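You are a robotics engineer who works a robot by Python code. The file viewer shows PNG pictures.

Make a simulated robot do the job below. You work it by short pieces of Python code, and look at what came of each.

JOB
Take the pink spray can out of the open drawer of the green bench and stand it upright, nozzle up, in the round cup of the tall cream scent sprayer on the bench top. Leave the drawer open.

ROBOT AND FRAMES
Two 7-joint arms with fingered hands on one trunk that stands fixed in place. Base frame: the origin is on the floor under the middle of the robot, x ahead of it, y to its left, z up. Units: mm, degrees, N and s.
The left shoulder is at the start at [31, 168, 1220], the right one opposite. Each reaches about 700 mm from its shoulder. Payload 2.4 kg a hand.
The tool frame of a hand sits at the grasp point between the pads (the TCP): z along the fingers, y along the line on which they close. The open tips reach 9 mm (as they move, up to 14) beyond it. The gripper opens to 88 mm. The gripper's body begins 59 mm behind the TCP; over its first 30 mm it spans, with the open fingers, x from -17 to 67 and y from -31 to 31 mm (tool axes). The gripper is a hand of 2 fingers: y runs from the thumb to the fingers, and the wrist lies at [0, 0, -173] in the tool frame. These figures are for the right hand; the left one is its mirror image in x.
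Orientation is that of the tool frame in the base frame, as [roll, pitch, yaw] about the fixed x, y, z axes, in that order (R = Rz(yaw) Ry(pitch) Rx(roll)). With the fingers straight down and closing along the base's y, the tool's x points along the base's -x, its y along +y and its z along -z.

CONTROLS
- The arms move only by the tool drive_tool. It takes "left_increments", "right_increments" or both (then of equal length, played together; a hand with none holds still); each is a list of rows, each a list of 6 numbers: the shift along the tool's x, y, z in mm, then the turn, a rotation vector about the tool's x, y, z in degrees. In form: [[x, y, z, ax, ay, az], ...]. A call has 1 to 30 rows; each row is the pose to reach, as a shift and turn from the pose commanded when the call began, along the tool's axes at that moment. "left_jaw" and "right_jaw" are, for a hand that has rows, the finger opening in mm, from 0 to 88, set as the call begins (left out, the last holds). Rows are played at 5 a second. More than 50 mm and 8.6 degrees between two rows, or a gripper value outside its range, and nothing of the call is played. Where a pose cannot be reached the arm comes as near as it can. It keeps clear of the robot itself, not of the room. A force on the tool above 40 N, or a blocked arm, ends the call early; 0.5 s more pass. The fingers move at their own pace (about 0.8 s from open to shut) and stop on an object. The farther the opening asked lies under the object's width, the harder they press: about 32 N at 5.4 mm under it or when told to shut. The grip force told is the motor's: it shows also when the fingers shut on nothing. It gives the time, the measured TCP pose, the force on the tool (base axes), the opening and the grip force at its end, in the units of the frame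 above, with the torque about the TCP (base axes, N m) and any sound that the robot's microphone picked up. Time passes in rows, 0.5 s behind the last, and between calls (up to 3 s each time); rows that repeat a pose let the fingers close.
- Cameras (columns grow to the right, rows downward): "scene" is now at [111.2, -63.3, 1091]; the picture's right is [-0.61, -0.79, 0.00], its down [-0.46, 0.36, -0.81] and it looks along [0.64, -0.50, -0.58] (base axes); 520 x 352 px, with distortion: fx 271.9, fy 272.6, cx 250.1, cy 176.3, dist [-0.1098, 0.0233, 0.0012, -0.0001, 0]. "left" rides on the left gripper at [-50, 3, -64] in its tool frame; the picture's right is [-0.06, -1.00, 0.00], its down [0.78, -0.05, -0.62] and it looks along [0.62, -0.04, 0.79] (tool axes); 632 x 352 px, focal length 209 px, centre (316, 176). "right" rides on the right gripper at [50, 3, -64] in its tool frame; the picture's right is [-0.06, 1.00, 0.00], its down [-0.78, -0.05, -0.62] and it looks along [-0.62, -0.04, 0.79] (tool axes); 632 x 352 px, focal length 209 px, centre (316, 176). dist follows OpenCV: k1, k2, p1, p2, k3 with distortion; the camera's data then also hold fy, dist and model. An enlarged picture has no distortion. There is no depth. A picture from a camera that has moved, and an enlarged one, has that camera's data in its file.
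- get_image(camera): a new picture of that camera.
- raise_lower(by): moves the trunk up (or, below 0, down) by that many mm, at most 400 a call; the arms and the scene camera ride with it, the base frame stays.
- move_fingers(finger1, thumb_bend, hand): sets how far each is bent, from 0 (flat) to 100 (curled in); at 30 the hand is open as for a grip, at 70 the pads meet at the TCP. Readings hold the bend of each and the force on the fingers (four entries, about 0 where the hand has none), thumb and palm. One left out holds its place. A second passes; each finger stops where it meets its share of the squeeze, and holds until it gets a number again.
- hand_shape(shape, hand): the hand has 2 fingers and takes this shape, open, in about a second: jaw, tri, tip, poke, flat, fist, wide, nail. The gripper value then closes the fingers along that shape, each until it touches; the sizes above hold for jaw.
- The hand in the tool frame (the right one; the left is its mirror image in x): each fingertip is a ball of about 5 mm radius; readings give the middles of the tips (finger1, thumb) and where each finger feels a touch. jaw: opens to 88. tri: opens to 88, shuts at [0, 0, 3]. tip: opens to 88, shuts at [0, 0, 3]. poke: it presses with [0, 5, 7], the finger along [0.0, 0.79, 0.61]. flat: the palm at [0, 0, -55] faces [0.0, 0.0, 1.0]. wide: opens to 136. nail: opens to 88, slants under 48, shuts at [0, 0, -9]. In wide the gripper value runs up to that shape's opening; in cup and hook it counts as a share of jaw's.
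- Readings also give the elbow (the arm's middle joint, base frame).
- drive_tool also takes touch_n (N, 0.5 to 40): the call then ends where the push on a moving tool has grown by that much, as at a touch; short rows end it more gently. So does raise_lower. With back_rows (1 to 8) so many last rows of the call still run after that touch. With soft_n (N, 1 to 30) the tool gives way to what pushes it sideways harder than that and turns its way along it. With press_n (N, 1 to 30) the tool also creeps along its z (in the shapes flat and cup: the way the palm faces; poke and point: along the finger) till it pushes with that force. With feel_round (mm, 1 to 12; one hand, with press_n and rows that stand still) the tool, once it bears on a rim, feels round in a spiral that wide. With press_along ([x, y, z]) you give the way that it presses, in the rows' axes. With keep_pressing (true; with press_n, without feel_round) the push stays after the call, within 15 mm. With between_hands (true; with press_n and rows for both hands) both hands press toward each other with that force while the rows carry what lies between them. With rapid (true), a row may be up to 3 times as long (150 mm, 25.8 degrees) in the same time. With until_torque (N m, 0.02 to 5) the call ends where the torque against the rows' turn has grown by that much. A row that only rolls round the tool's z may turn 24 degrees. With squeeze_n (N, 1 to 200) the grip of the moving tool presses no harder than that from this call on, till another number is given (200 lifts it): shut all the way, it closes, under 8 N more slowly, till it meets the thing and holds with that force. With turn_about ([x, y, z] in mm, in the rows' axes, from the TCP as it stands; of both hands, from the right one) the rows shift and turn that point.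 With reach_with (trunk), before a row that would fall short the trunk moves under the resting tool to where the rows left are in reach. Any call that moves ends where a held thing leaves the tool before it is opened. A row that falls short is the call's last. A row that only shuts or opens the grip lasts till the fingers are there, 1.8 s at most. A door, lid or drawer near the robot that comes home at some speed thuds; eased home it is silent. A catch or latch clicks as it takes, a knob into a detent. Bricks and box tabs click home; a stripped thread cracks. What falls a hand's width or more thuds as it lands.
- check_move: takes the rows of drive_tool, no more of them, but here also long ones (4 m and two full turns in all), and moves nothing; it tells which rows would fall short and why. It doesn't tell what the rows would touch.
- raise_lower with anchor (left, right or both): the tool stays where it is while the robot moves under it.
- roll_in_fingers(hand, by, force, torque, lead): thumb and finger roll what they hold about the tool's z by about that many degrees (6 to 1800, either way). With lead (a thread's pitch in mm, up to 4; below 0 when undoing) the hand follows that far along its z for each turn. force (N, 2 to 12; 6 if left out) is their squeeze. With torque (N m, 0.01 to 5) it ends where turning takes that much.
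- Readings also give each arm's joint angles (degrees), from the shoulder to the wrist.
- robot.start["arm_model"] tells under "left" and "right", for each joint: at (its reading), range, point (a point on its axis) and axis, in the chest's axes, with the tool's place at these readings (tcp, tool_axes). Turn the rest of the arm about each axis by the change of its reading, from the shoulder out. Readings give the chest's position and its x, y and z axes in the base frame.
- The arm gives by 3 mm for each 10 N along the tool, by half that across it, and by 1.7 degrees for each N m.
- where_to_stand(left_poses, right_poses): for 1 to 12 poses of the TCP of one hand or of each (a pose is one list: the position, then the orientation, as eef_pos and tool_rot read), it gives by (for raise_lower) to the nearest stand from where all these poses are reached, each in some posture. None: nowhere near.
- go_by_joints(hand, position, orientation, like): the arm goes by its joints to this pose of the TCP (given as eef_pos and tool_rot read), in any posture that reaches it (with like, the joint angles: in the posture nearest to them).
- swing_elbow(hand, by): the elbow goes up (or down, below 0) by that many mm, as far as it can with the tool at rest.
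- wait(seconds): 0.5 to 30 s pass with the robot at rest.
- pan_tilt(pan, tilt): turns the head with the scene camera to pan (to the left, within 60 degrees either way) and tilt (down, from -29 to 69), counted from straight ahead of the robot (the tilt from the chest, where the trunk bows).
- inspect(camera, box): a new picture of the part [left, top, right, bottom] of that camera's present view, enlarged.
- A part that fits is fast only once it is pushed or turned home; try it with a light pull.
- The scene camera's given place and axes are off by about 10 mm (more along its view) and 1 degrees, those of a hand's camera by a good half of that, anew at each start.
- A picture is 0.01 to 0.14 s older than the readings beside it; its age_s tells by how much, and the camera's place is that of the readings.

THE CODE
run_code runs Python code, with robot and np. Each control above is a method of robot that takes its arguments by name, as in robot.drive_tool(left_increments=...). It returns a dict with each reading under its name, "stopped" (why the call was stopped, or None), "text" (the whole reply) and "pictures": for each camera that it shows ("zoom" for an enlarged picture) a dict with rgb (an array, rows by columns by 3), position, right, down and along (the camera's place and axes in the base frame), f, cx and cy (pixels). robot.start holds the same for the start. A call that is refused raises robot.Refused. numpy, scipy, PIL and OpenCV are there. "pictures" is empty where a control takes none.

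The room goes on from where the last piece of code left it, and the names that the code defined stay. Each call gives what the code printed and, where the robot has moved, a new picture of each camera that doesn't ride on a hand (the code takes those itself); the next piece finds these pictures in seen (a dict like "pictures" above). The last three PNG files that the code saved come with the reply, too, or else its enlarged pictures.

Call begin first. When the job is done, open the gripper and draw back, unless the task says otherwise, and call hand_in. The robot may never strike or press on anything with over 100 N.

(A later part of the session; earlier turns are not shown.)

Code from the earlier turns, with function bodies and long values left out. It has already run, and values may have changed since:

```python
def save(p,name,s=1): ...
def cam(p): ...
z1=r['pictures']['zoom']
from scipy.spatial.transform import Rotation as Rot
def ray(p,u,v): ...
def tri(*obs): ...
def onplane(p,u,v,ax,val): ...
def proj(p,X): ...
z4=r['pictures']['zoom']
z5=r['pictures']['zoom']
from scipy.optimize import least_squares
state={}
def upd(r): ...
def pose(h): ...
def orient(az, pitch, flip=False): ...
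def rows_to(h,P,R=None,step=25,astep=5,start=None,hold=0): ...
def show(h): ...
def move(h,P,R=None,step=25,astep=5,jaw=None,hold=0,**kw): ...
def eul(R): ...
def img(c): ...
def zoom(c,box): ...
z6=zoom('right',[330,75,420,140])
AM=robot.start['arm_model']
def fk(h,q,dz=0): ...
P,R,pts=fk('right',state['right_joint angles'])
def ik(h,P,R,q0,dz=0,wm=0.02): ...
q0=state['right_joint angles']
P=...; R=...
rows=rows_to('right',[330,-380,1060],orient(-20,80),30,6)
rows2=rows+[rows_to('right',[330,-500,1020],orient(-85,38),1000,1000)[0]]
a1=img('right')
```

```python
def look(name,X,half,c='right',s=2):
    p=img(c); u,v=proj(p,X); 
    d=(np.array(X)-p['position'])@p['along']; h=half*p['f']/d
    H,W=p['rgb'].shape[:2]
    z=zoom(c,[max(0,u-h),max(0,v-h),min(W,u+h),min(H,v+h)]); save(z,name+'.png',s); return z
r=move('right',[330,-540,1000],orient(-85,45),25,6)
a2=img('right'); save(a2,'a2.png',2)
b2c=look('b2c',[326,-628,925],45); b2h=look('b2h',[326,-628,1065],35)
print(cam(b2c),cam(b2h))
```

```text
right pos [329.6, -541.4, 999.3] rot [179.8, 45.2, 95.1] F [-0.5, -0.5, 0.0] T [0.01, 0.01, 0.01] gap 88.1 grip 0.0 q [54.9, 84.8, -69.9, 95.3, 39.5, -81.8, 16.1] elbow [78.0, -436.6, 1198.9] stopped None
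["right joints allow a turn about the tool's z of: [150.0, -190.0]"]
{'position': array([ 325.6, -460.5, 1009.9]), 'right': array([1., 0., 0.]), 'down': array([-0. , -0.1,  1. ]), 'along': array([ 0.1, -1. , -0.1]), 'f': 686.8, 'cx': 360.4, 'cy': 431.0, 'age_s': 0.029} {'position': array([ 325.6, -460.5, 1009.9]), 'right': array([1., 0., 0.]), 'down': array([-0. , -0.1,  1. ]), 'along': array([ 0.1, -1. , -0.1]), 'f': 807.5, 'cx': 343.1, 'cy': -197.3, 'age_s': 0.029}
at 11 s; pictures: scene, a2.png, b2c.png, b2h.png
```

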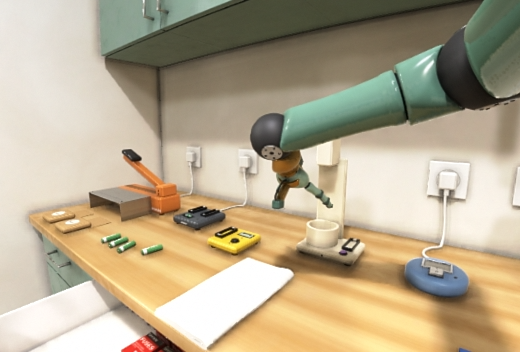

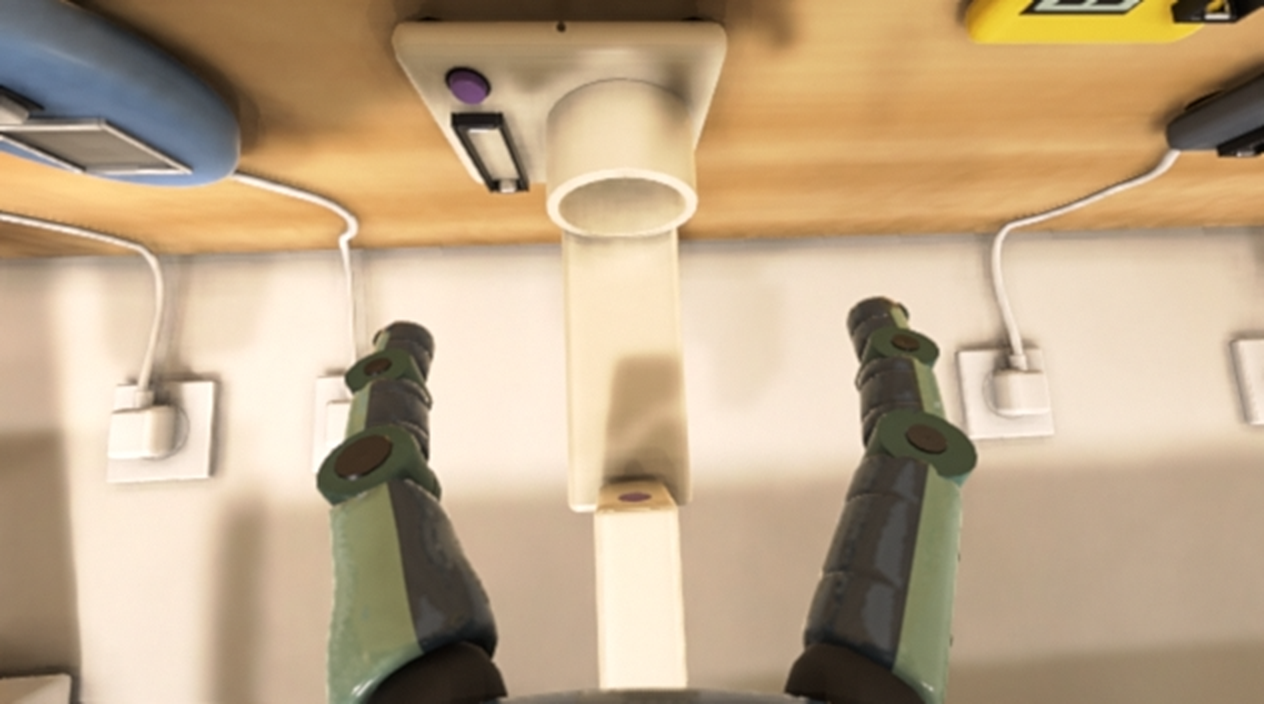

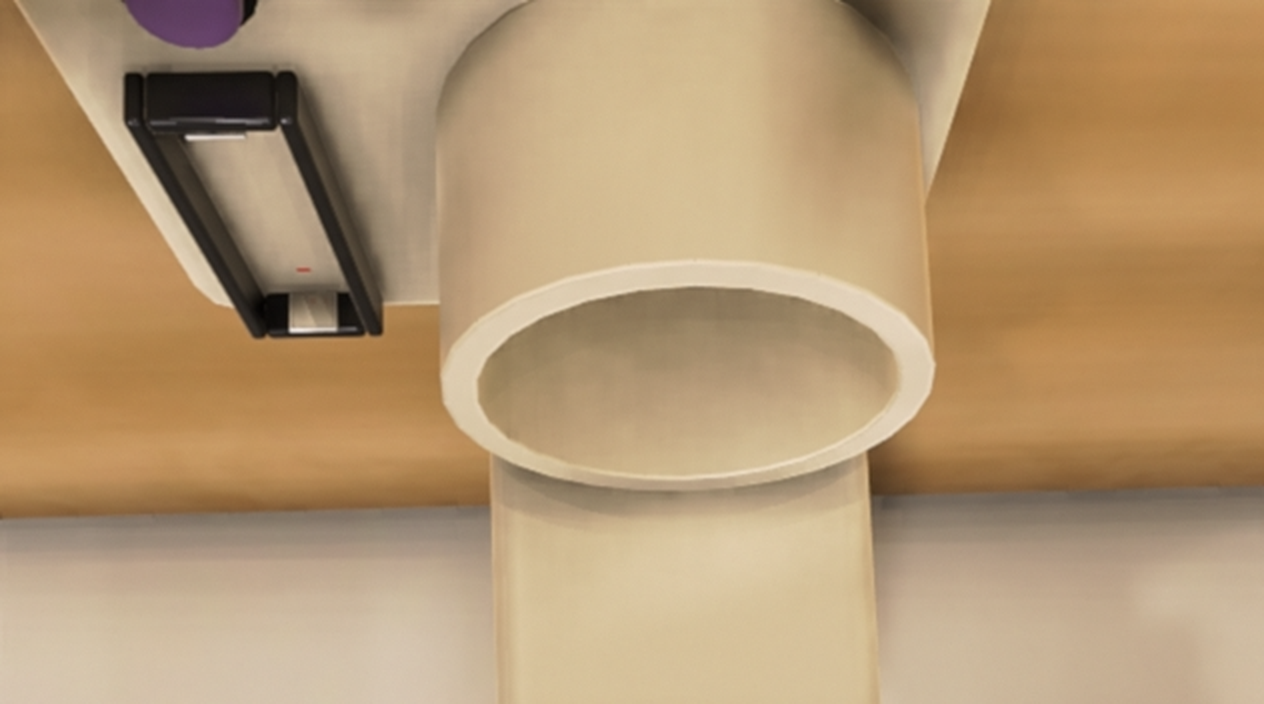

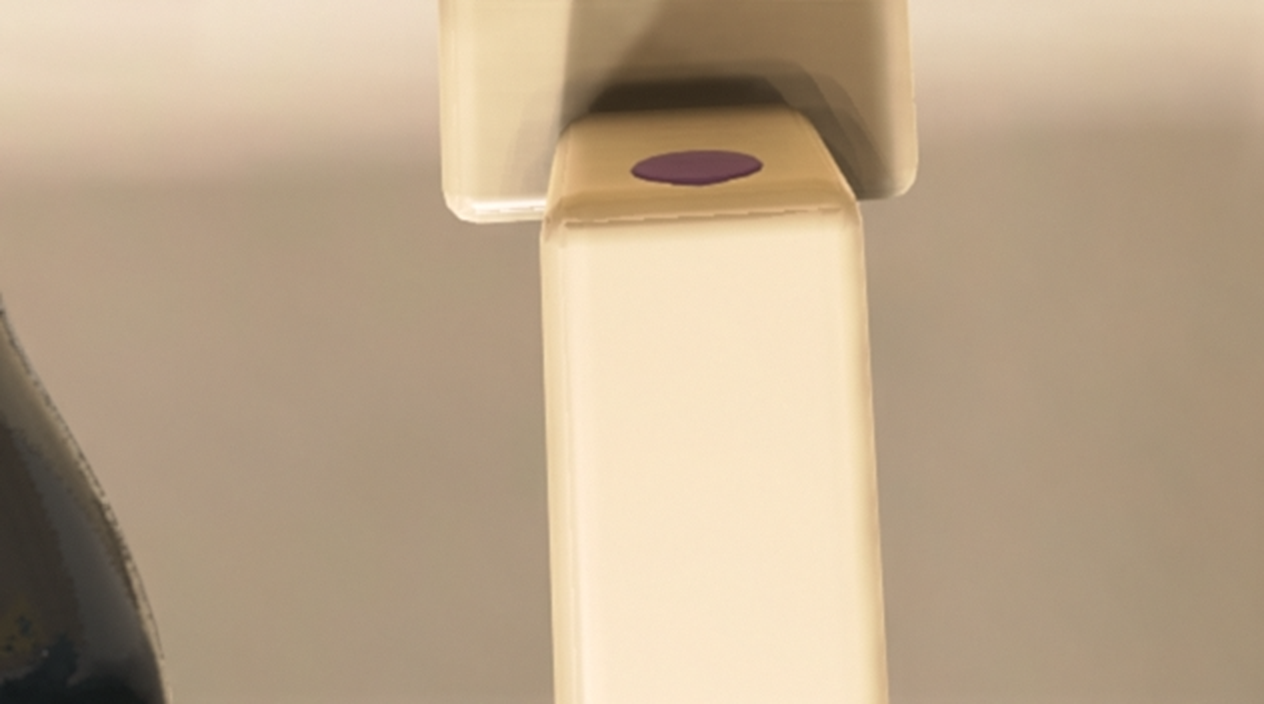

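```python
R=orient(-50,42); P=[275,-550,1000]
print(robot.check_move(right_increments=rows_to('right',P,R,25,6))['text'])
r=move('right',P,R,20,5)
a3=img('right'); save(a3,'a3.png',2)
b3c=look('b3c',[326,-628,915],55); b3h=look('b3h',[326,-628,1065],35)
```

```text
every row is in reach
right fingertips at the last pose, as now bent (base frame): [[314.0, -520.0, 997.0], [238.0, -583.0, 998.0]]
right pos [274.4, -546.8, 999.1] rot [-179.7, 47.8, 130.3] F [-0.5, 0.3, 0.5] T [0.02, 0.03, -0.01] gap 88.1 grip 0.0 q [48.2, 109.5, -81.8, 111.4, 25.6, -40.4, 10.3] elbow [-11.6, -432.0, 1265.9] stopped None
["right joints allow a turn about the tool's z of: [240.0, -290.0]"]
at 12 s; pictures: scene, a3.png, b3c.png, b3h.png
```

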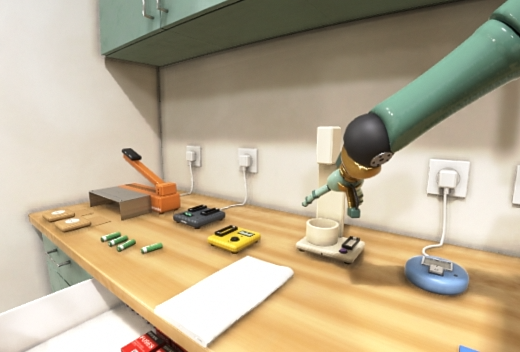

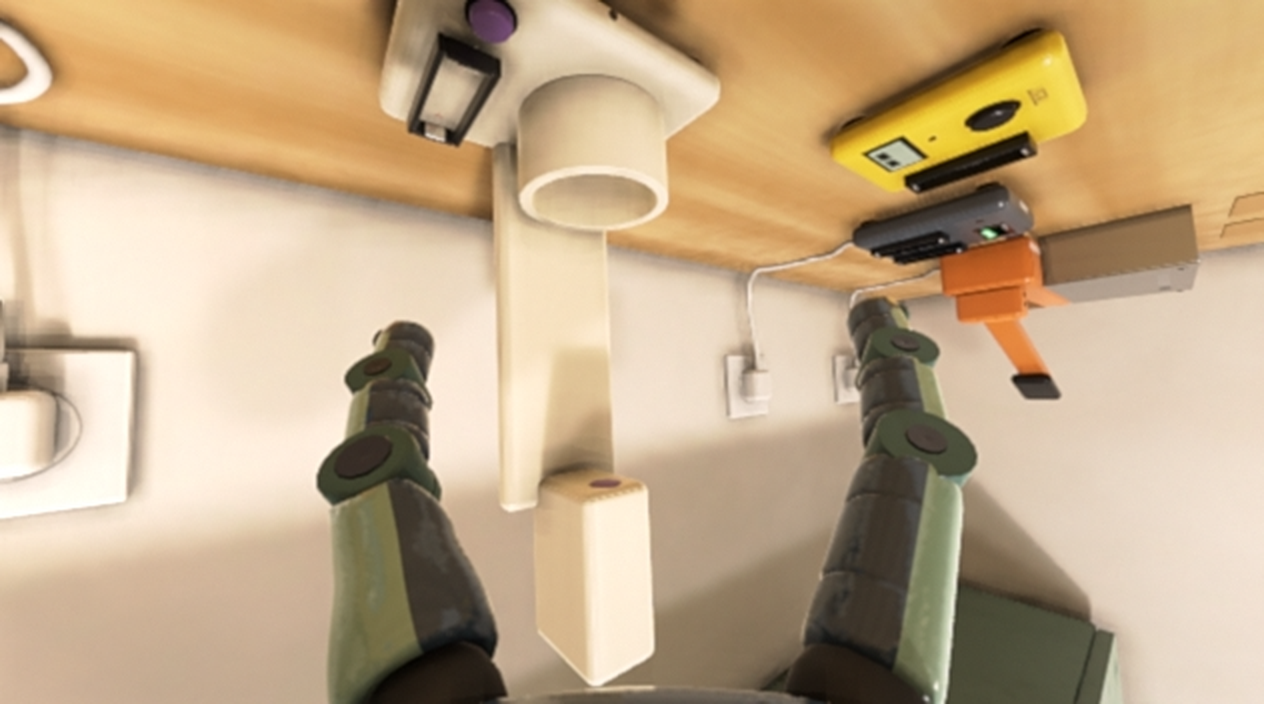

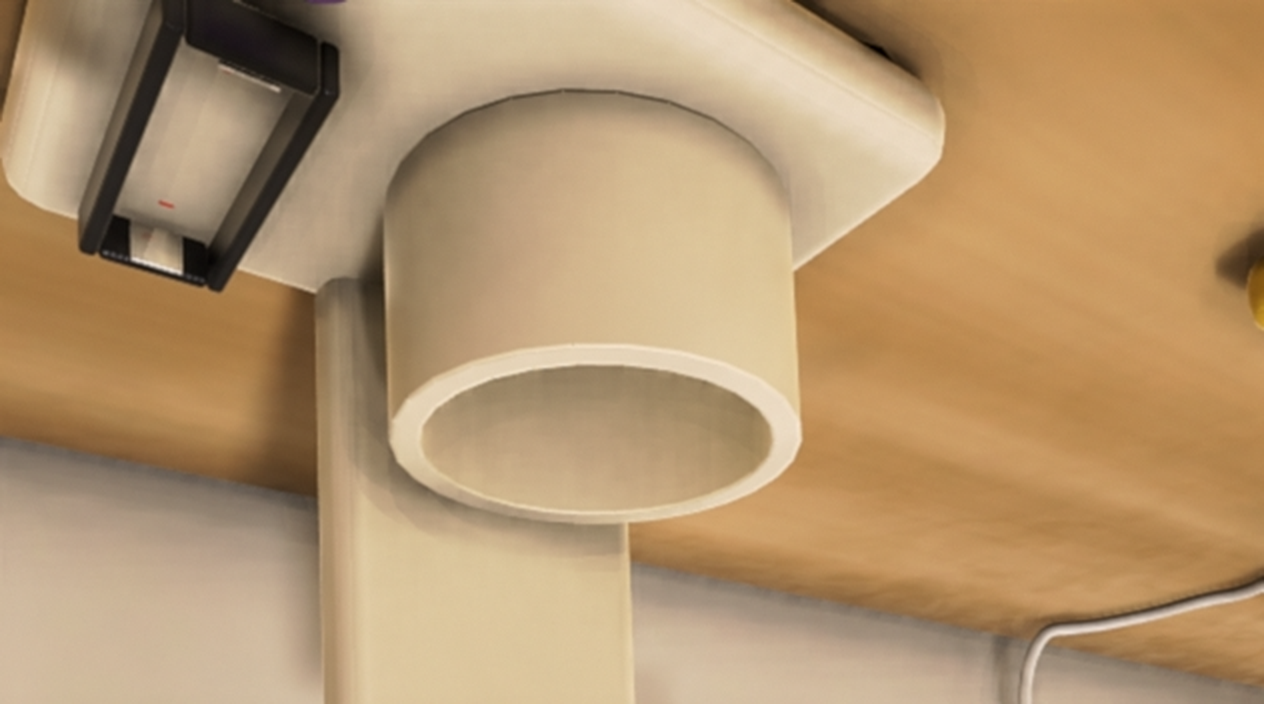

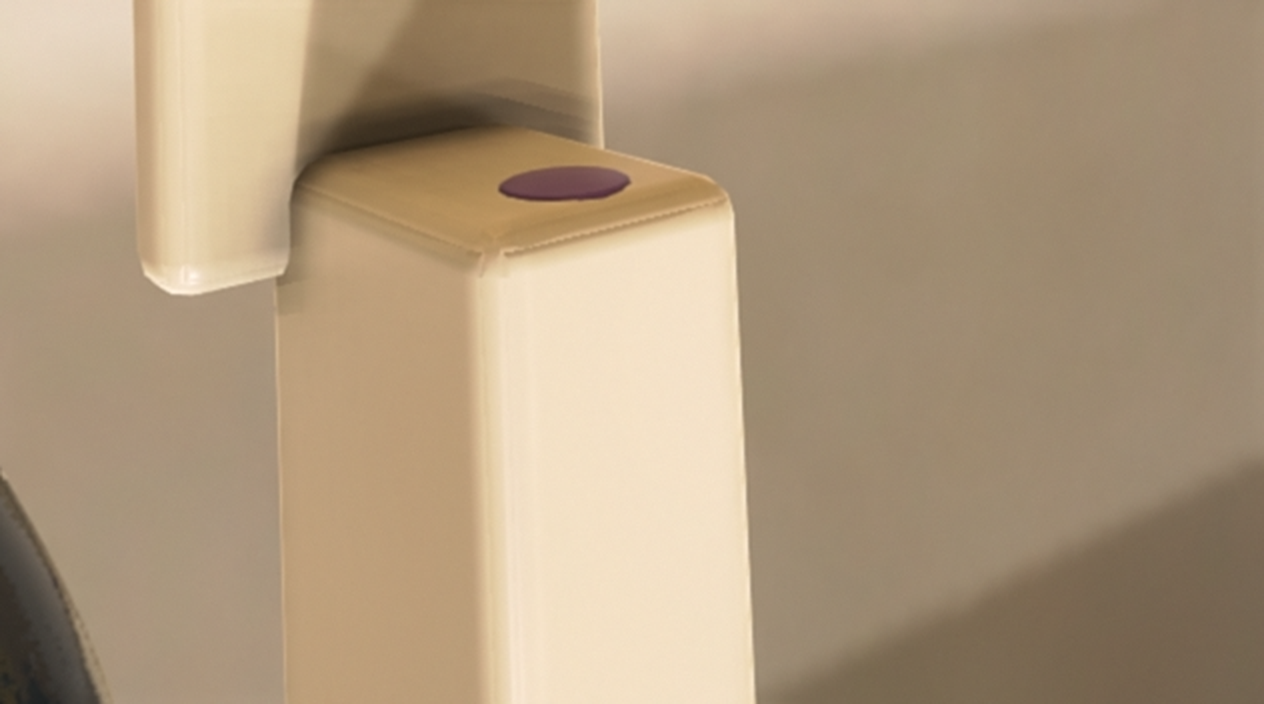

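```python
def circ_res(obs,c,z,rad):
    out=[]
    for p,pts,s in obs:
        for u,v in pts:
            X=onplane(p,u/s,v/s,2,z); out.append(np.hypot(X[0]-c[0],X[1]-c[1])-rad)
    return out
outer=[(b2c,[(442,385),(480,316),(570,274),(690,259),(810,272),(900,312),(935,365),(905,428),(800,474),(685,490),(560,478),(470,440)],2),
       (b3c,[(389,435),(420,384),(500,353),(590,343),(700,357),(775,393),(802,435),(775,480),(690,515),(600,524),(490,512),(415,476)],2),
       (z4,[(303,285),(355,250),(470,298),(525,375),(477,417),(380,388)],2)]
inner=[(b2c,[(476,385),(510,333),(590,297),(690,286),(790,296),(870,332),(902,372),(870,422),(790,461),(685,476),(570,463),(500,430)],2),
       (b3c,[(419,436),(445,397),(520,370),(595,364),(690,376),(752,406),(773,438),(750,476),(680,503),(600,511),(500,499),(440,470)],2),
       (z4,[(319,290),(360,264),(462,305),(509,372),(472,405),(388,378)],2)]
for n in (2,3):
    f=least_squares(lambda x:circ_res(outer[:n],x[:2],x[2],x[3])+circ_res(inner[:n],x[:2],x[2],x[4]),[326,-628,928,33,28]); print(f.x,np.abs(f.fun).max())
print('plunger',tri((b2h,697/2,167/2),(b3h,565/2,183/2),(a1,629/2,411/2)))
print('head corner',tri((b2h,552/2,228/2),(b3h,490/2,258/2)),tri((b2h,852/2,210/2),(b3h,727/2,197/2)))
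print('minus',tri((b2c,303/2,269/2),(b3c,166/2,204/2)))
print('led',tri((a2,561/2,26/2),(a3,613/2,14/2),(z4,595/2,226/2)))
print('button',tri((a1,472/2,41/2),(a2,468/2,87/2),(a3,491/2,20/2),(z4,468/2,135/2)))
bot=[(b3c,[(400,163),(450,119),(510,97),(565,89),(670,102),(760,152)],2)]
for z in (885,888,891): print(z,np.array(circ_res(bot,f.x[:2],z,f.x[3])))
```

```text
[ 333.9 -650.9  919.7   35.8   30.1] 1.3942397837155909
[ 331.7 -644.7  922.3   34.8   29.3] 5.849533977988372
plunger (array([ 333.7, -651.2, 1052.9]), array([0.4, 0.2, 0.2]))
head corner (array([ 317.5, -641.2, 1055.9]), array([0.2, 0.2])) (array([ 350.1, -642. , 1056. ]), array([0.1, 0.1]))
minus (array([ 270.8, -683.4,  880.3]), array([0.3, 0.3]))
led (array([ 311.5, -600.3,  869.5]), array([1.8, 2.3, 4.1]))
button (array([ 271.8, -616.8,  881. ]), array([1.3, 1.5, 1.7, 4.4]))
885 [ 1.   0.6  0.1 -0.3 -1.3 -2.1]
888 [2.8 3.6 3.7 3.5 2.4 0.3]
891 [4.9 6.8 7.3 7.4 6.1 3.1]
at 12 s; pictures: none, as the robot has not moved
```

```python
views=[]
def grab(name,X=[300,-635,890],half=75):
    p=img('right'); z=look(name,X,half); views.append((name,p,z)); return p,z
for name,P,R in [('c4',[300,-560,1010],orient(-70,65)),('c5',[330,-520,960],orient(-100,62)),('c6',[250,-540,1000],orient(-10,85))]:
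    t=robot.check_move(right_increments=rows_to('right',P,R,25,6))['text']; print(t)
    if 'every row' not in t: break
    move('right',P,R,20,5,hold=2); grab(name)
```

```text
every row is in reach
right fingertips at the last pose, as now bent (base frame): [[347.0, -547.0, 1007.0], [254.0, -580.0, 1008.0]]
right pos [301.1, -562.2, 1012.5] rot [179.8, 24.6, 109.8] F [0.6, 0.0, -0.4] T [-0.02, 0.02, 0.03] gap 88.1 grip 0.0 q [48.2, 96.5, -60.8, 89.3, 70.8, -65.3, -18.3] elbow [37.2, -435.8, 1231.3] stopped None
["right joints allow a turn about the tool's z of: [190.0, -150.0]"]
every row is in reach
right fingertips at the last pose, as now bent (base frame): [[377.0, -531.0, 954.0], [280.0, -513.0, 955.0]]
right pos [329.9, -520.7, 958.8] rot [179.9, 28.5, 79.9] F [0.0, 0.5, 0.1] T [0.04, 0.01, -0.03] gap 88.1 grip 0.1 q [51.0, 78.3, -63.0, 83.5, 55.8, -83.6, 19.4] elbow [98.9, -427.1, 1179.0] stopped None
["right joints allow a turn about the tool's z of: [150.0, -190.0]"]
every row is in reach
right fingertips at the last pose, as now bent (base frame): [[258.0, -491.0, 995.0], [241.0, -589.0, 996.0]]
right pos [247.8, -539.2, 997.4] rot [179.7, 5.0, 170.0] F [-0.2, -0.4, 0.5] T [-0.01, -0.01, 0.0] gap 88.1 grip 0.1 q [47.5, 102.5, -66.9, 84.3, 102.8, -64.9, -98.8] elbow [15.3, -435.8, 1252.5] stopped None
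["right joints allow a turn about the tool's z of: [270.0, -70.0]"]
at 21 s; pictures: scene, c4.png, c5.png, c6.png
```

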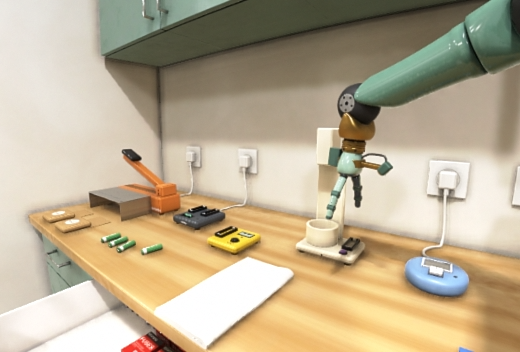

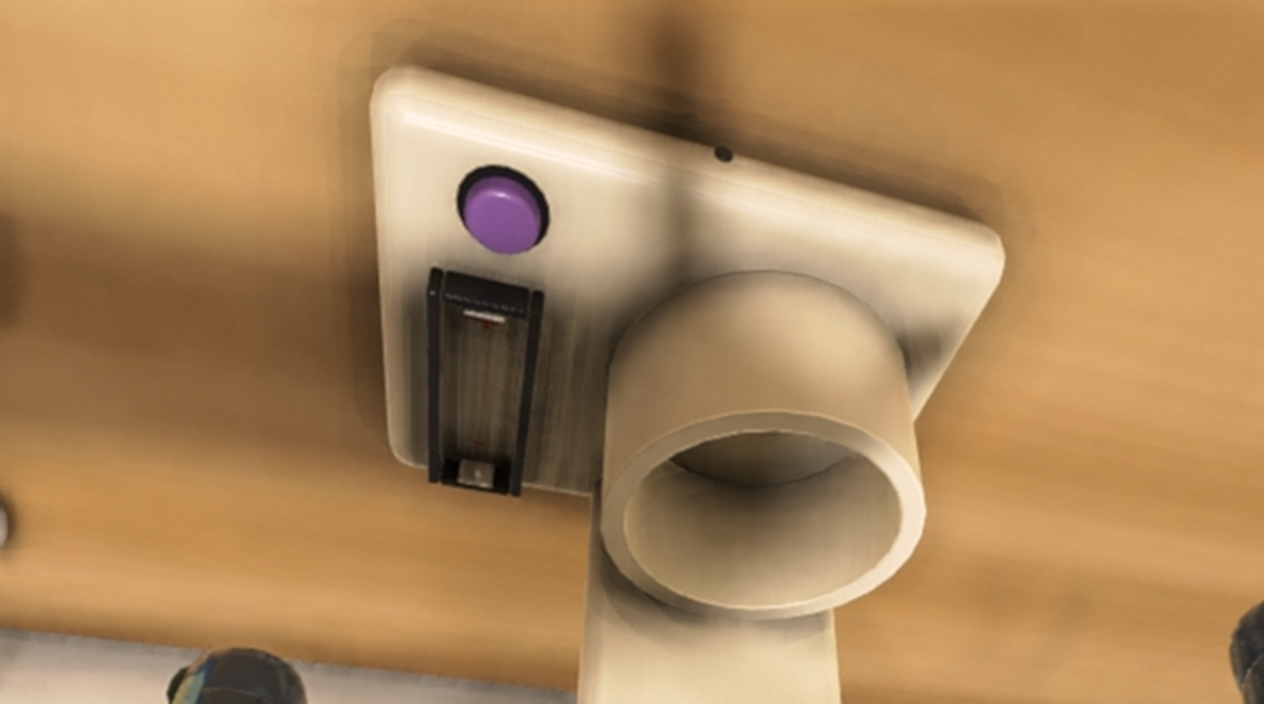

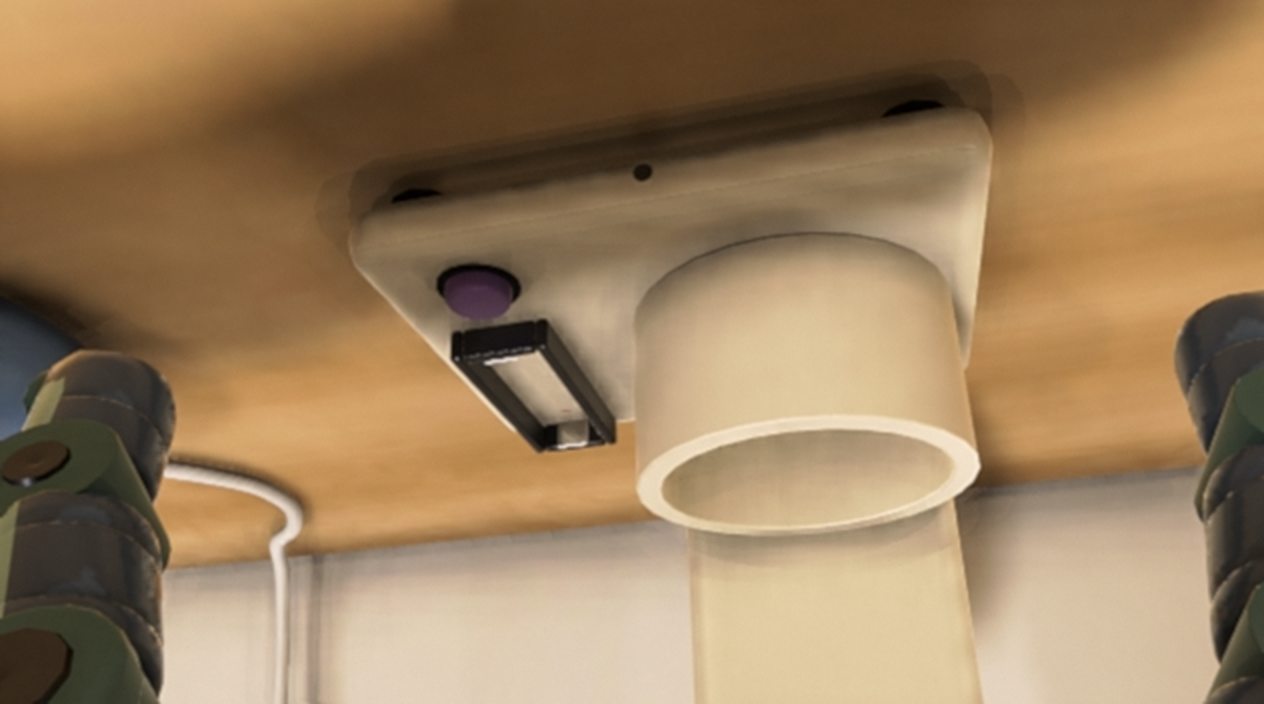

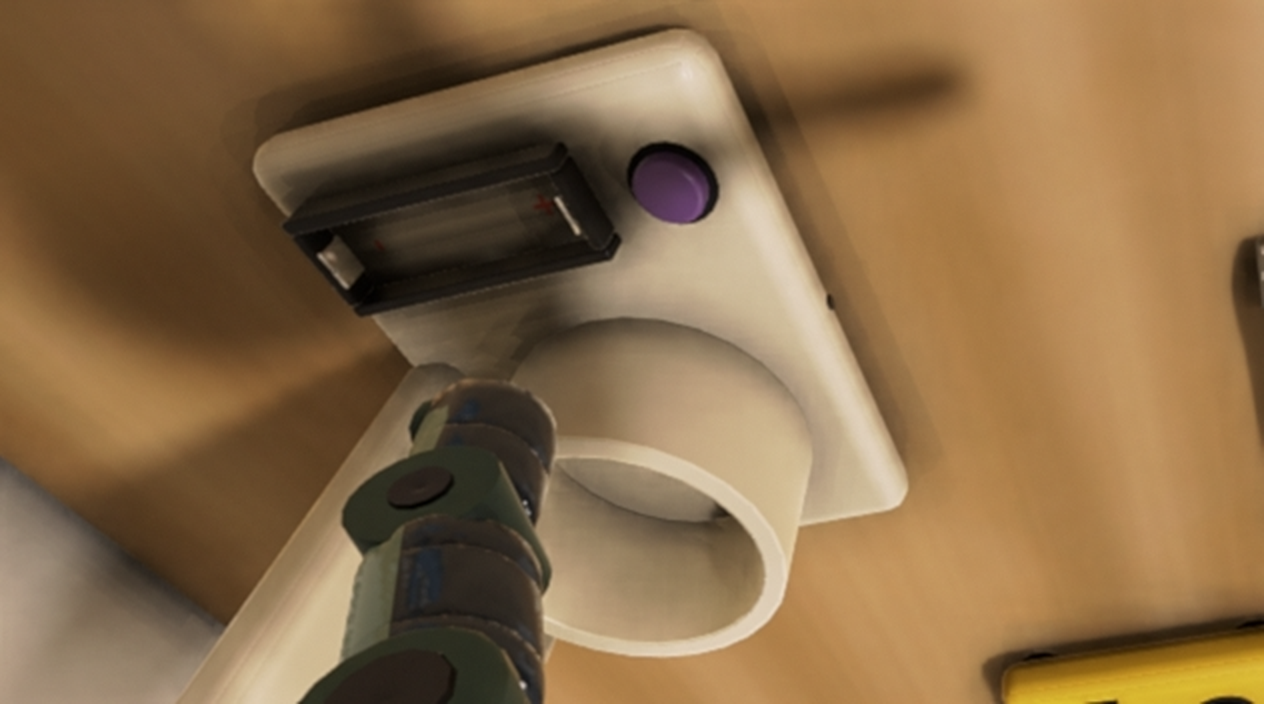

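```python
c4,c5,c6=[v[2] for v in views]
def corr(p,x):
    q=dict(p);M=np.c_[p['right'],p['down'],p['along']]
    q['position']=p['position']+M@x[:3];M2=M@Rot.from_rotvec(np.radians(x[3:6])).as_matrix()
    q['right'],q['down'],q['along']=M2.T;return q
feat={'led':[(a2,561,26),(a3,613,14),(z4,595,226),(c4,723,154),(c5,642,172),(c6,831,301)],
'button':[(a1,472,42),(a2,468,88),(a3,491,21),(z4,465,136),(c4,502,217),(c5,478,299),(c6,666,189)],
'minus':[(b2c,303,269),(b3c,166,204),(z4,302,141),(c4,479,442),(c5,567,411),(c6,379,246)],
'plunger':[(b2h,697,167),(b3h,565,183),(a1,629,411)],
'hc1':[(b2h,552,228),(b3h,490,258)],'hc2':[(b2h,852,210),(b3h,727,197)]}
outer+= [(c4,[(601,525),(625,465),(690,423),(770,410),(860,431),(915,478),(924,520),(890,578),(830,609),(760,618),(680,607),(620,570)],2),
 (c5,[(637,488),(665,452),(740,425),(830,414),(920,421),(970,445),(980,468),(950,498),(870,524),(780,535),(700,530),(655,514)],2),
 (c6,[(560,438),(650,449),(730,487),(775,540),(787,585),(755,633),(680,657),(600,651)],2)]
inner+= [(c4,[(623,522),(645,475),(700,441),(770,431),(850,449),(893,487),(901,520),(875,568),(820,598),(760,607),(690,596),(642,563)],2),
 (c5,[(661,487),(685,461),(750,437),(830,429),(905,434),(945,452),(954,468),(930,492),(860,516),(780,526),(710,521),(675,507)],2),
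 (c6,[(570,456),(645,467),(715,500),(755,545),(765,582),(740,621),(675,641),(600,635)],2)]
names=list(feat)
def circ_px(p,pts,s,c,z,rad):
    t=np.linspace(0,2*np.pi,361); X=np.c_[c[0]+rad*np.cos(t),c[1]+rad*np.sin(t),np.full_like(t,z)]-p['position']
    d=X@p['along'];U=np.c_[X@p['right']/d,X@p['down']/d]
    out=[]
    for u,v in pts:
        w=np.array([(u/s-p['cx'])/p['f'],(v/s-p['cy'])/p['f']]);i=min(np.argmin(((U-w)**2).sum(1)),359)
        tt=U[i+1]-U[i];n=np.array([tt[1],-tt[0]])/np.linalg.norm(tt);out.append((w-U[i])@n*d[i])
    return out
def BA(x):
    out=list(x[:3]/4*0.5)+list(x[3:6]/0.6*0.5)
    for i,n in enumerate(names):
        X=x[11+3*i:14+3*i]
        for p,u,v in feat[n]:
            q=corr(p,x);d=(X-q['position'])@q['along'];w=0.5 if p is z4 else 1
            out+=list((proj(q,X)-[u/2,v/2])/q['f']*d*w)
    for L,rad in((outer,x[9]),(inner,x[10])):
        for p,pts,s in L: out+=list(np.array(circ_px(corr(p,x),pts,s,x[6:8],x[8],rad))*(0.25 if p is z4 else .5))
    return np.array(out)
x0=np.r_[np.zeros(6),333,-650,920,35,30,np.concatenate([tri(*[(p,u/2,v/2) for p,u,v in feat[n]])[0] for n in names])]
f=least_squares(BA,x0,diff_step=None,x_scale=1.0)
np.set_printoptions(precision=2)
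print(f.x[:6],f.x[6:11]);print(dict(zip(names,f.x[11:].reshape(-1,3))));print(np.sqrt(np.mean(f.fun**2)),np.abs(f.fun).max())
print(np.sqrt(np.diag(np.linalg.inv(f.jac.T@f.jac)))[:11]*0.5)
CX=f.x[:6].copy();CUP=f.x[6:9].copy()
print(f.fun[:60])
q=corr(c4,CX)
for z in (878,881,884): print(z,np.array(circ_px(q,[(675,462),(710,479),(760,486),(810,476),(845,458)],2,CUP[:2],z,f.x[10])),np.array(circ_px(q,[(640,320),(700,282),(770,270),(840,287),(890,330)],2,CUP[:2],z,f.x[9])))
print('nozzle',tri((corr(z6,CX),479/1.5,370/1.5),(z5,447/1.5,221/1.5),(z1,229,82)))
```

```text
[ 0.45  1.5  -4.61 -0.39 -0.27  0.06] [ 332.58 -650.41  921.45   36.3    30.87]
{'led': array([ 310.52, -599.39,  872.67]), 'button': array([ 270.35, -616.68,  883.51]), 'minus': array([ 268.5 , -682.16,  882.07]), 'plunger': array([ 332.96, -651.76, 1057.05]), 'hc1': array([ 316.45, -641.72, 1060.4 ]), 'hc2': array([ 350.01, -642.83, 1060.58])}
0.3035680248948231 1.0353059479248445
[0.47 0.73 0.4  0.16 0.1  0.09 0.34 0.47 0.73 0.23 0.22]
[ 0.06  0.19 -0.58 -0.32 -0.22  0.05 -0.89  0.47  0.52 -0.48 -0.03  0.17
  0.84  0.14 -0.13 -0.32 -0.64  0.12 -0.12  0.61 -0.77  0.43  0.05 -0.24
  0.3   0.12  0.76  0.44 -0.14 -1.04 -0.09 -0.04 -0.75  0.18  0.16 -0.4
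 -0.21  0.18  0.94  0.48 -0.39 -0.38 -0.21  0.16 -0.21  0.12  0.   -0.34
  0.17  0.22 -0.01  0.13 -0.02 -0.13 -0.    0.06 -0.01 -0.06  0.62 -0.1 ]
878 [-2.03 -2.58 -2.91 -2.6  -2.34] [1.82 2.51 2.48 2.47 1.92]
881 [-0.06 -0.35 -0.57 -0.35 -0.32] [0.49 0.6  0.47 0.72 1.07]
884 [1.86 1.87 1.77 1.89 1.67] [-0.93 -1.33 -1.56 -1.07  0.05]
nozzle (array([ 378.98, -147.29,  819.28]), array([1.99, 1.46, 1.42]))
at 21 s; pictures: none, as the robot has not moved
```

```python
for P,R in [([320,-350,1020],orient(10,90)),([330,-190,920],orient(35,90))]:
    t=robot.check_move(right_increments=rows_to('right',P,R,25,6))['text']; print(t)
    if 'every row' not in t: break
    move('right',P,R,25,5,hold=1)
upd(robot.pan_tilt(pan=-25,tilt=45))
d1=img('right'); save(d1,'d1.png',2); e1=look('e1',[378,-147,770],70)
```

```text
every row is in reach
right fingertips at the last pose, as now bent (base frame): [[313.0, -302.0, 1017.0], [331.0, -400.0, 1018.0]]
right pos [322.3, -351.7, 1021.5] rot [-179.8, 0.1, -169.8] F [0.8, -0.4, 0.3] T [0.03, 0.01, 0.02] gap 88.1 grip 0.2 q [51.4, 83.3, -50.8, 110.6, 84.9, -89.7, -74.4] elbow [80.9, -435.2, 1197.1] stopped None
["right joints allow a turn about the tool's z of: [240.0, -90.0]"]
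every row is in reach
right fingertips at the last pose, as now bent (base frame): [[302.0, -148.0, 915.0], [359.0, -230.0, 916.0]]
right pos [332.2, -189.6, 920.9] rot [179.8, 0.0, -145.1] F [-0.5, -0.7, 0.3] T [-0.01, 0.01, 0.0] gap 88.1 grip 0.1 q [51.0, 56.7, -66.6, 116.0, 65.1, -88.1, -69.9] elbow [167.7, -383.3, 1113.3] stopped None
["right joints allow a turn about the tool's z of: [260.0, -100.0]"]
at 27 s; pictures: scene, d1.png, e1.png
```

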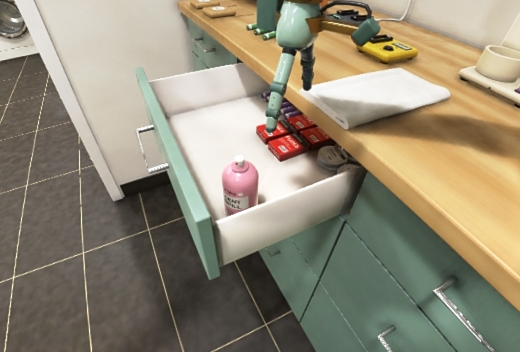

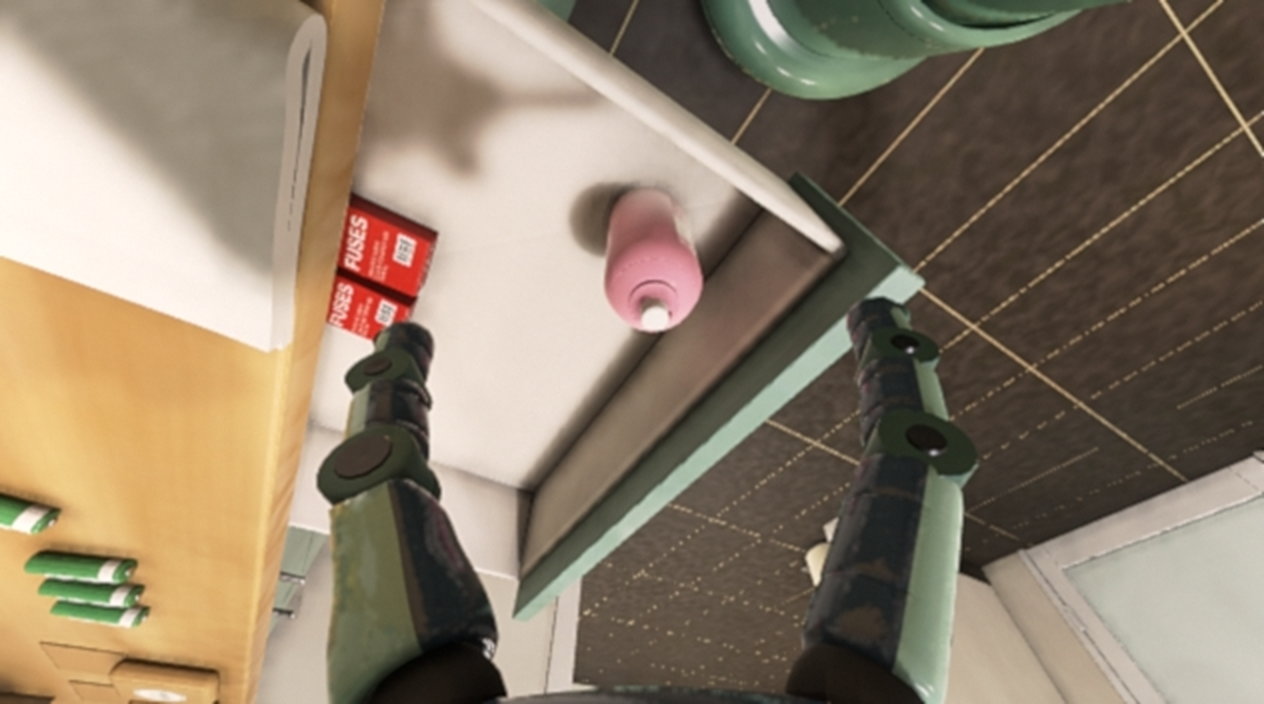

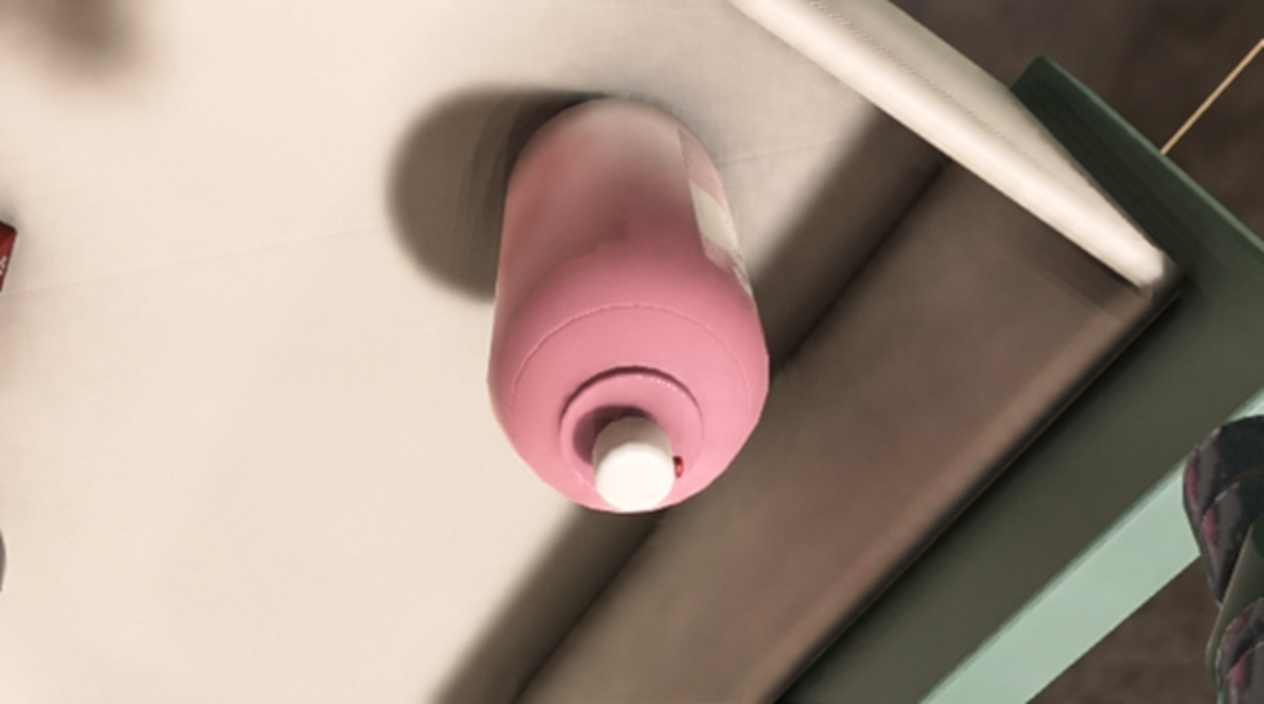

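```python
move('right',[382,-147,865],orient(35,90),15,5,hold=2)
d2=img('right'); save(d2,'d2.png',2); e2=look('e2',[380,-147,785],60)
e2s=look('e2s',[380,-147,790],90,'scene')
```

```text
right pos [378.6, -148.3, 862.5] rot [-179.8, 0.0, -145.1] F [-1.0, -0.9, -0.7] T [0.03, -0.01, 0.03] gap 88.1 grip 0.0 q [51.0, 40.9, -70.4, 95.7, 58.4, -83.7, -73.8] elbow [204.5, -325.0, 1079.6] stopped None
["right joints allow a turn about the tool's z of: [300.0, -100.0]"]
at 29 s; pictures: scene, d2.png, e2.png, e2s.png
```

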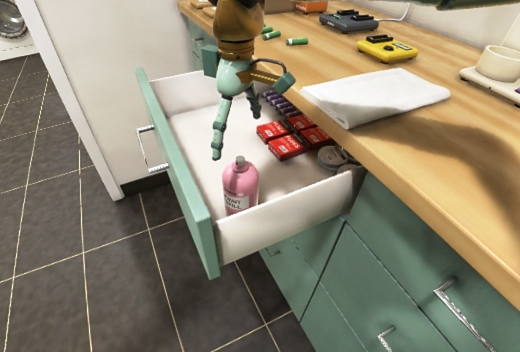

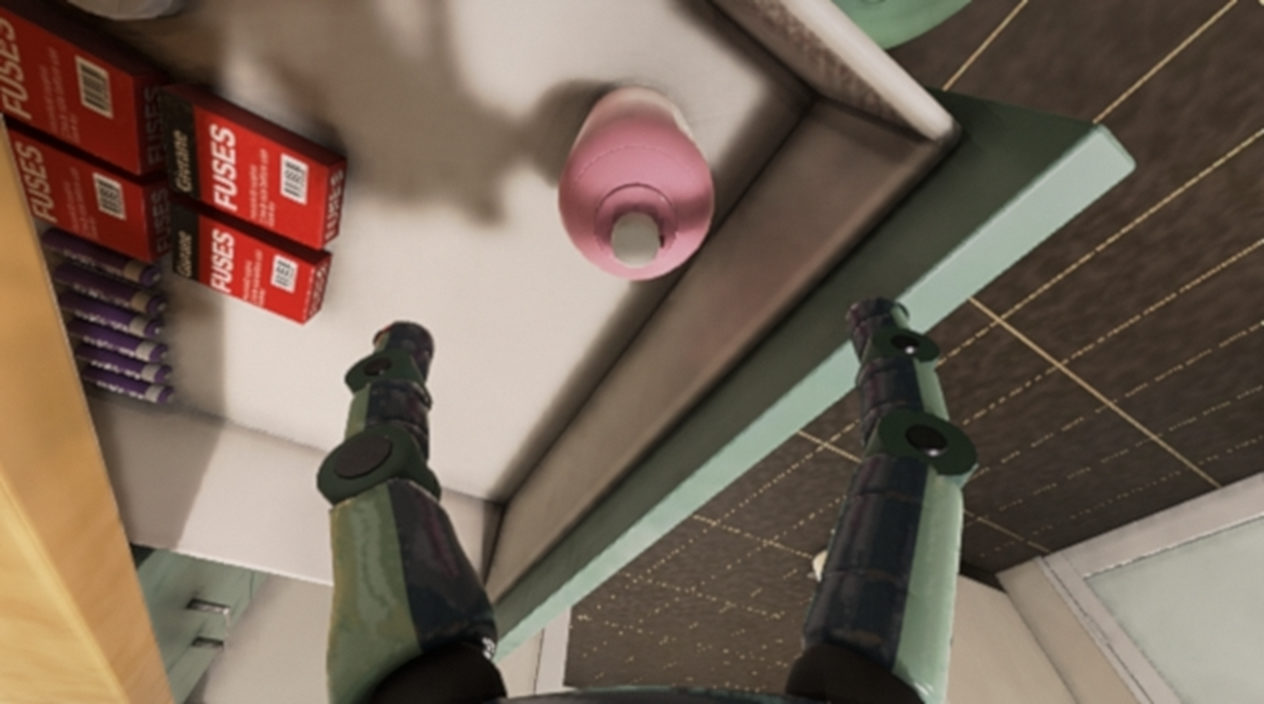

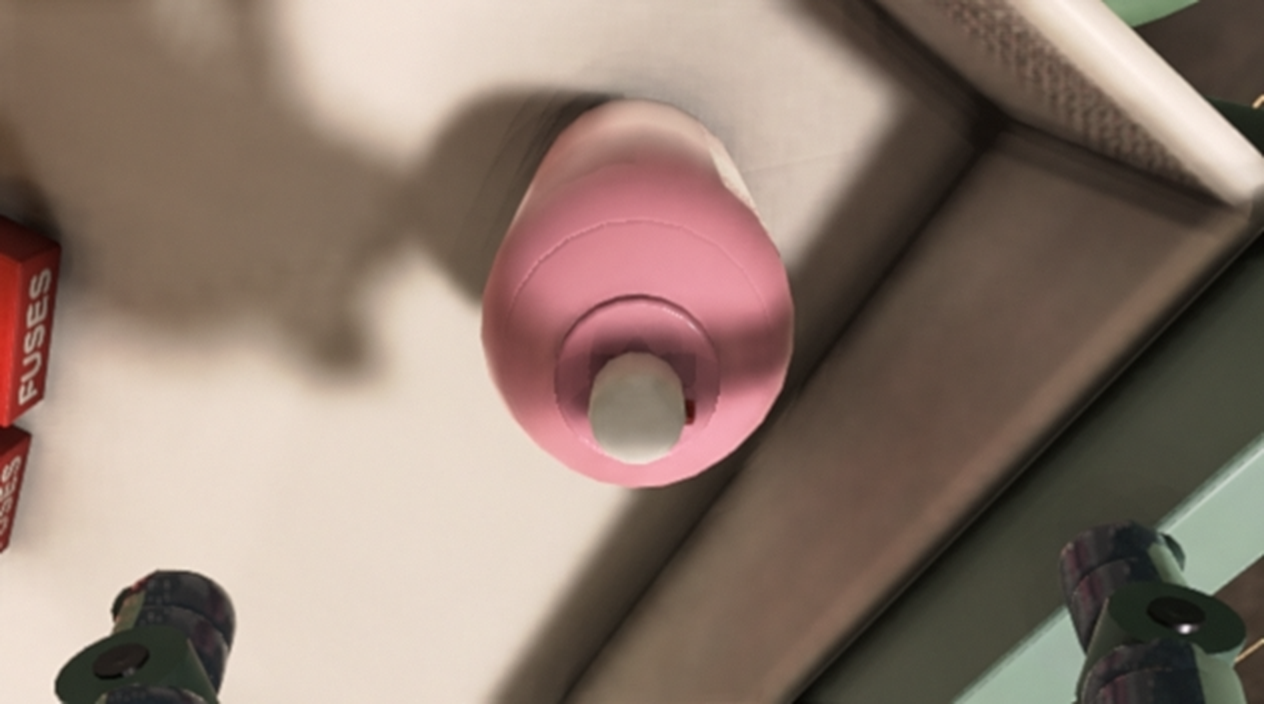

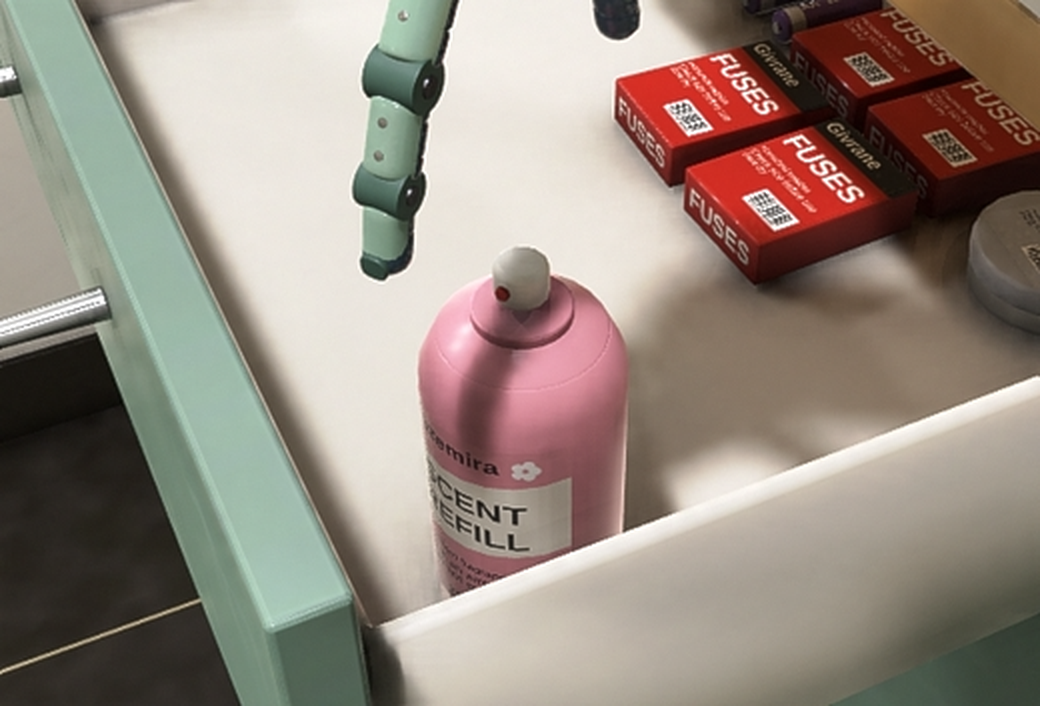

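```python
E1,E2,Z6=corr(e1,CX),corr(e2,CX),corr(z6,CX)
print('nozzle',tri((E1,633/2,476/2),(E2,637/2,420/2)),tri((E1,633/2,476/2),(E2,637/2,420/2),(Z6,479/1.5,370/1.5)))
print('red',tri((E1,679/2,467/2),(E2,690/2,411/2)))
ring=[(E1,[(560,420),(582,382),(630,367),(680,386)],2),(E2,[(562,343),(590,308),(638,295),(690,312),(716,352)],2)]
seam=[(E1,[(515,385),(555,329),(630,305),(700,325),(742,375)],2),(E2,[(515,297),(560,245),(640,220),(715,245),(760,298)],2)]
foot=[(E1,[(520,152),(560,113),(615,97),(670,115),(705,150)],2),(E2,[(555,140),(590,110),(635,99),(680,110),(715,138)],2)]
sides=[(E1,[(502,215),(495,300),(733,215),(752,300)],2),(E2,[(535,172),(505,235),(735,172),(765,230)],2)]
def side_res(p,pts,s,c,rad):
    out=[]
    for u,v in pts:
        o,d=ray(p,u/s,v/s);n=np.array([d[1],-d[0]]);n/=np.linalg.norm(n);out.append(abs((np.array(c)-o[:2])@n)-rad)
    return out
def rs(x):
    o=[]
    for p,pts,s in ring:o+=circ_px(p,pts,s,x[:2],x[2],x[3])
    for p,pts,s in seam:o+=circ_px(p,pts,s,x[:2],x[4],x[5])
    for p,pts,s in foot:o+=circ_px(p,pts,s,x[:2],x[6],x[7])
    for p,pts,s in sides:o+=side_res(p,pts,s,x[:2],x[7])
    return o
g=least_squares(rs,[380,-147,805,12,795,22,693,26]);print(g.x,np.abs(g.fun).max())
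```

```text
nozzle (array([ 379.97, -147.73,  816.41]), array([0.87, 0.87])) (array([ 379.94, -148.2 ,  817.33]), array([0.5 , 1.28, 0.83]))
red (array([ 374.83, -141.68,  815.77]), array([0.74, 0.74]))
[ 379.87 -147.96  803.51   13.66  796.99   22.28  698.37   27.32] 1.2832513846792388
at 29 s; pictures: none, as the robot has not moved
```

```python
move('right',[380,-148,830],orient(35,90),10,5,jaw=82,hold=2)
move('right',[380,-148,800],orient(35,90),8,5,hold=2,touch_n=4)
print(state['right_fingertips'],state['right_finger forces'])
d3=img('right'); save(d3,'d3.png',2); e3s=look('e3s',[380,-147,810],90,'scene')
```

```text
right pos [381.6, -145.8, 831.0] rot [-179.8, -0.1, -145.1] F [-0.3, -0.4, -0.4] T [-0.01, 0.03, 0.03] gap 82.0 grip 0.3 q [48.7, 38.5, -71.7, 90.3, 56.1, -79.5, -75.5] elbow [203.9, -316.6, 1064.9] stopped None
["right joints allow a turn about the tool's z of: [300.0, -100.0]"]
right pos [380.3, -147.6, 799.5] rot [179.6, -0.2, -145.0] F [-0.3, 0.4, -0.3] T [0.0, 0.01, -0.01] gap 82.2 grip 0.1 q [46.3, 36.1, -72.7, 83.9, 54.8, -74.9, -78.1] elbow [202.0, -305.4, 1054.9] stopped None
["right joints allow a turn about the tool's z of: [300.0, -100.0]"]
[[-0.6, 46.2, 3.9], [-0.8, -47.3, 2.8]] [0.1, 0.0, 0.0, 0.0, 0.0, 0.1]
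at 32 s; pictures: scene, d3.png, e3s.png
```

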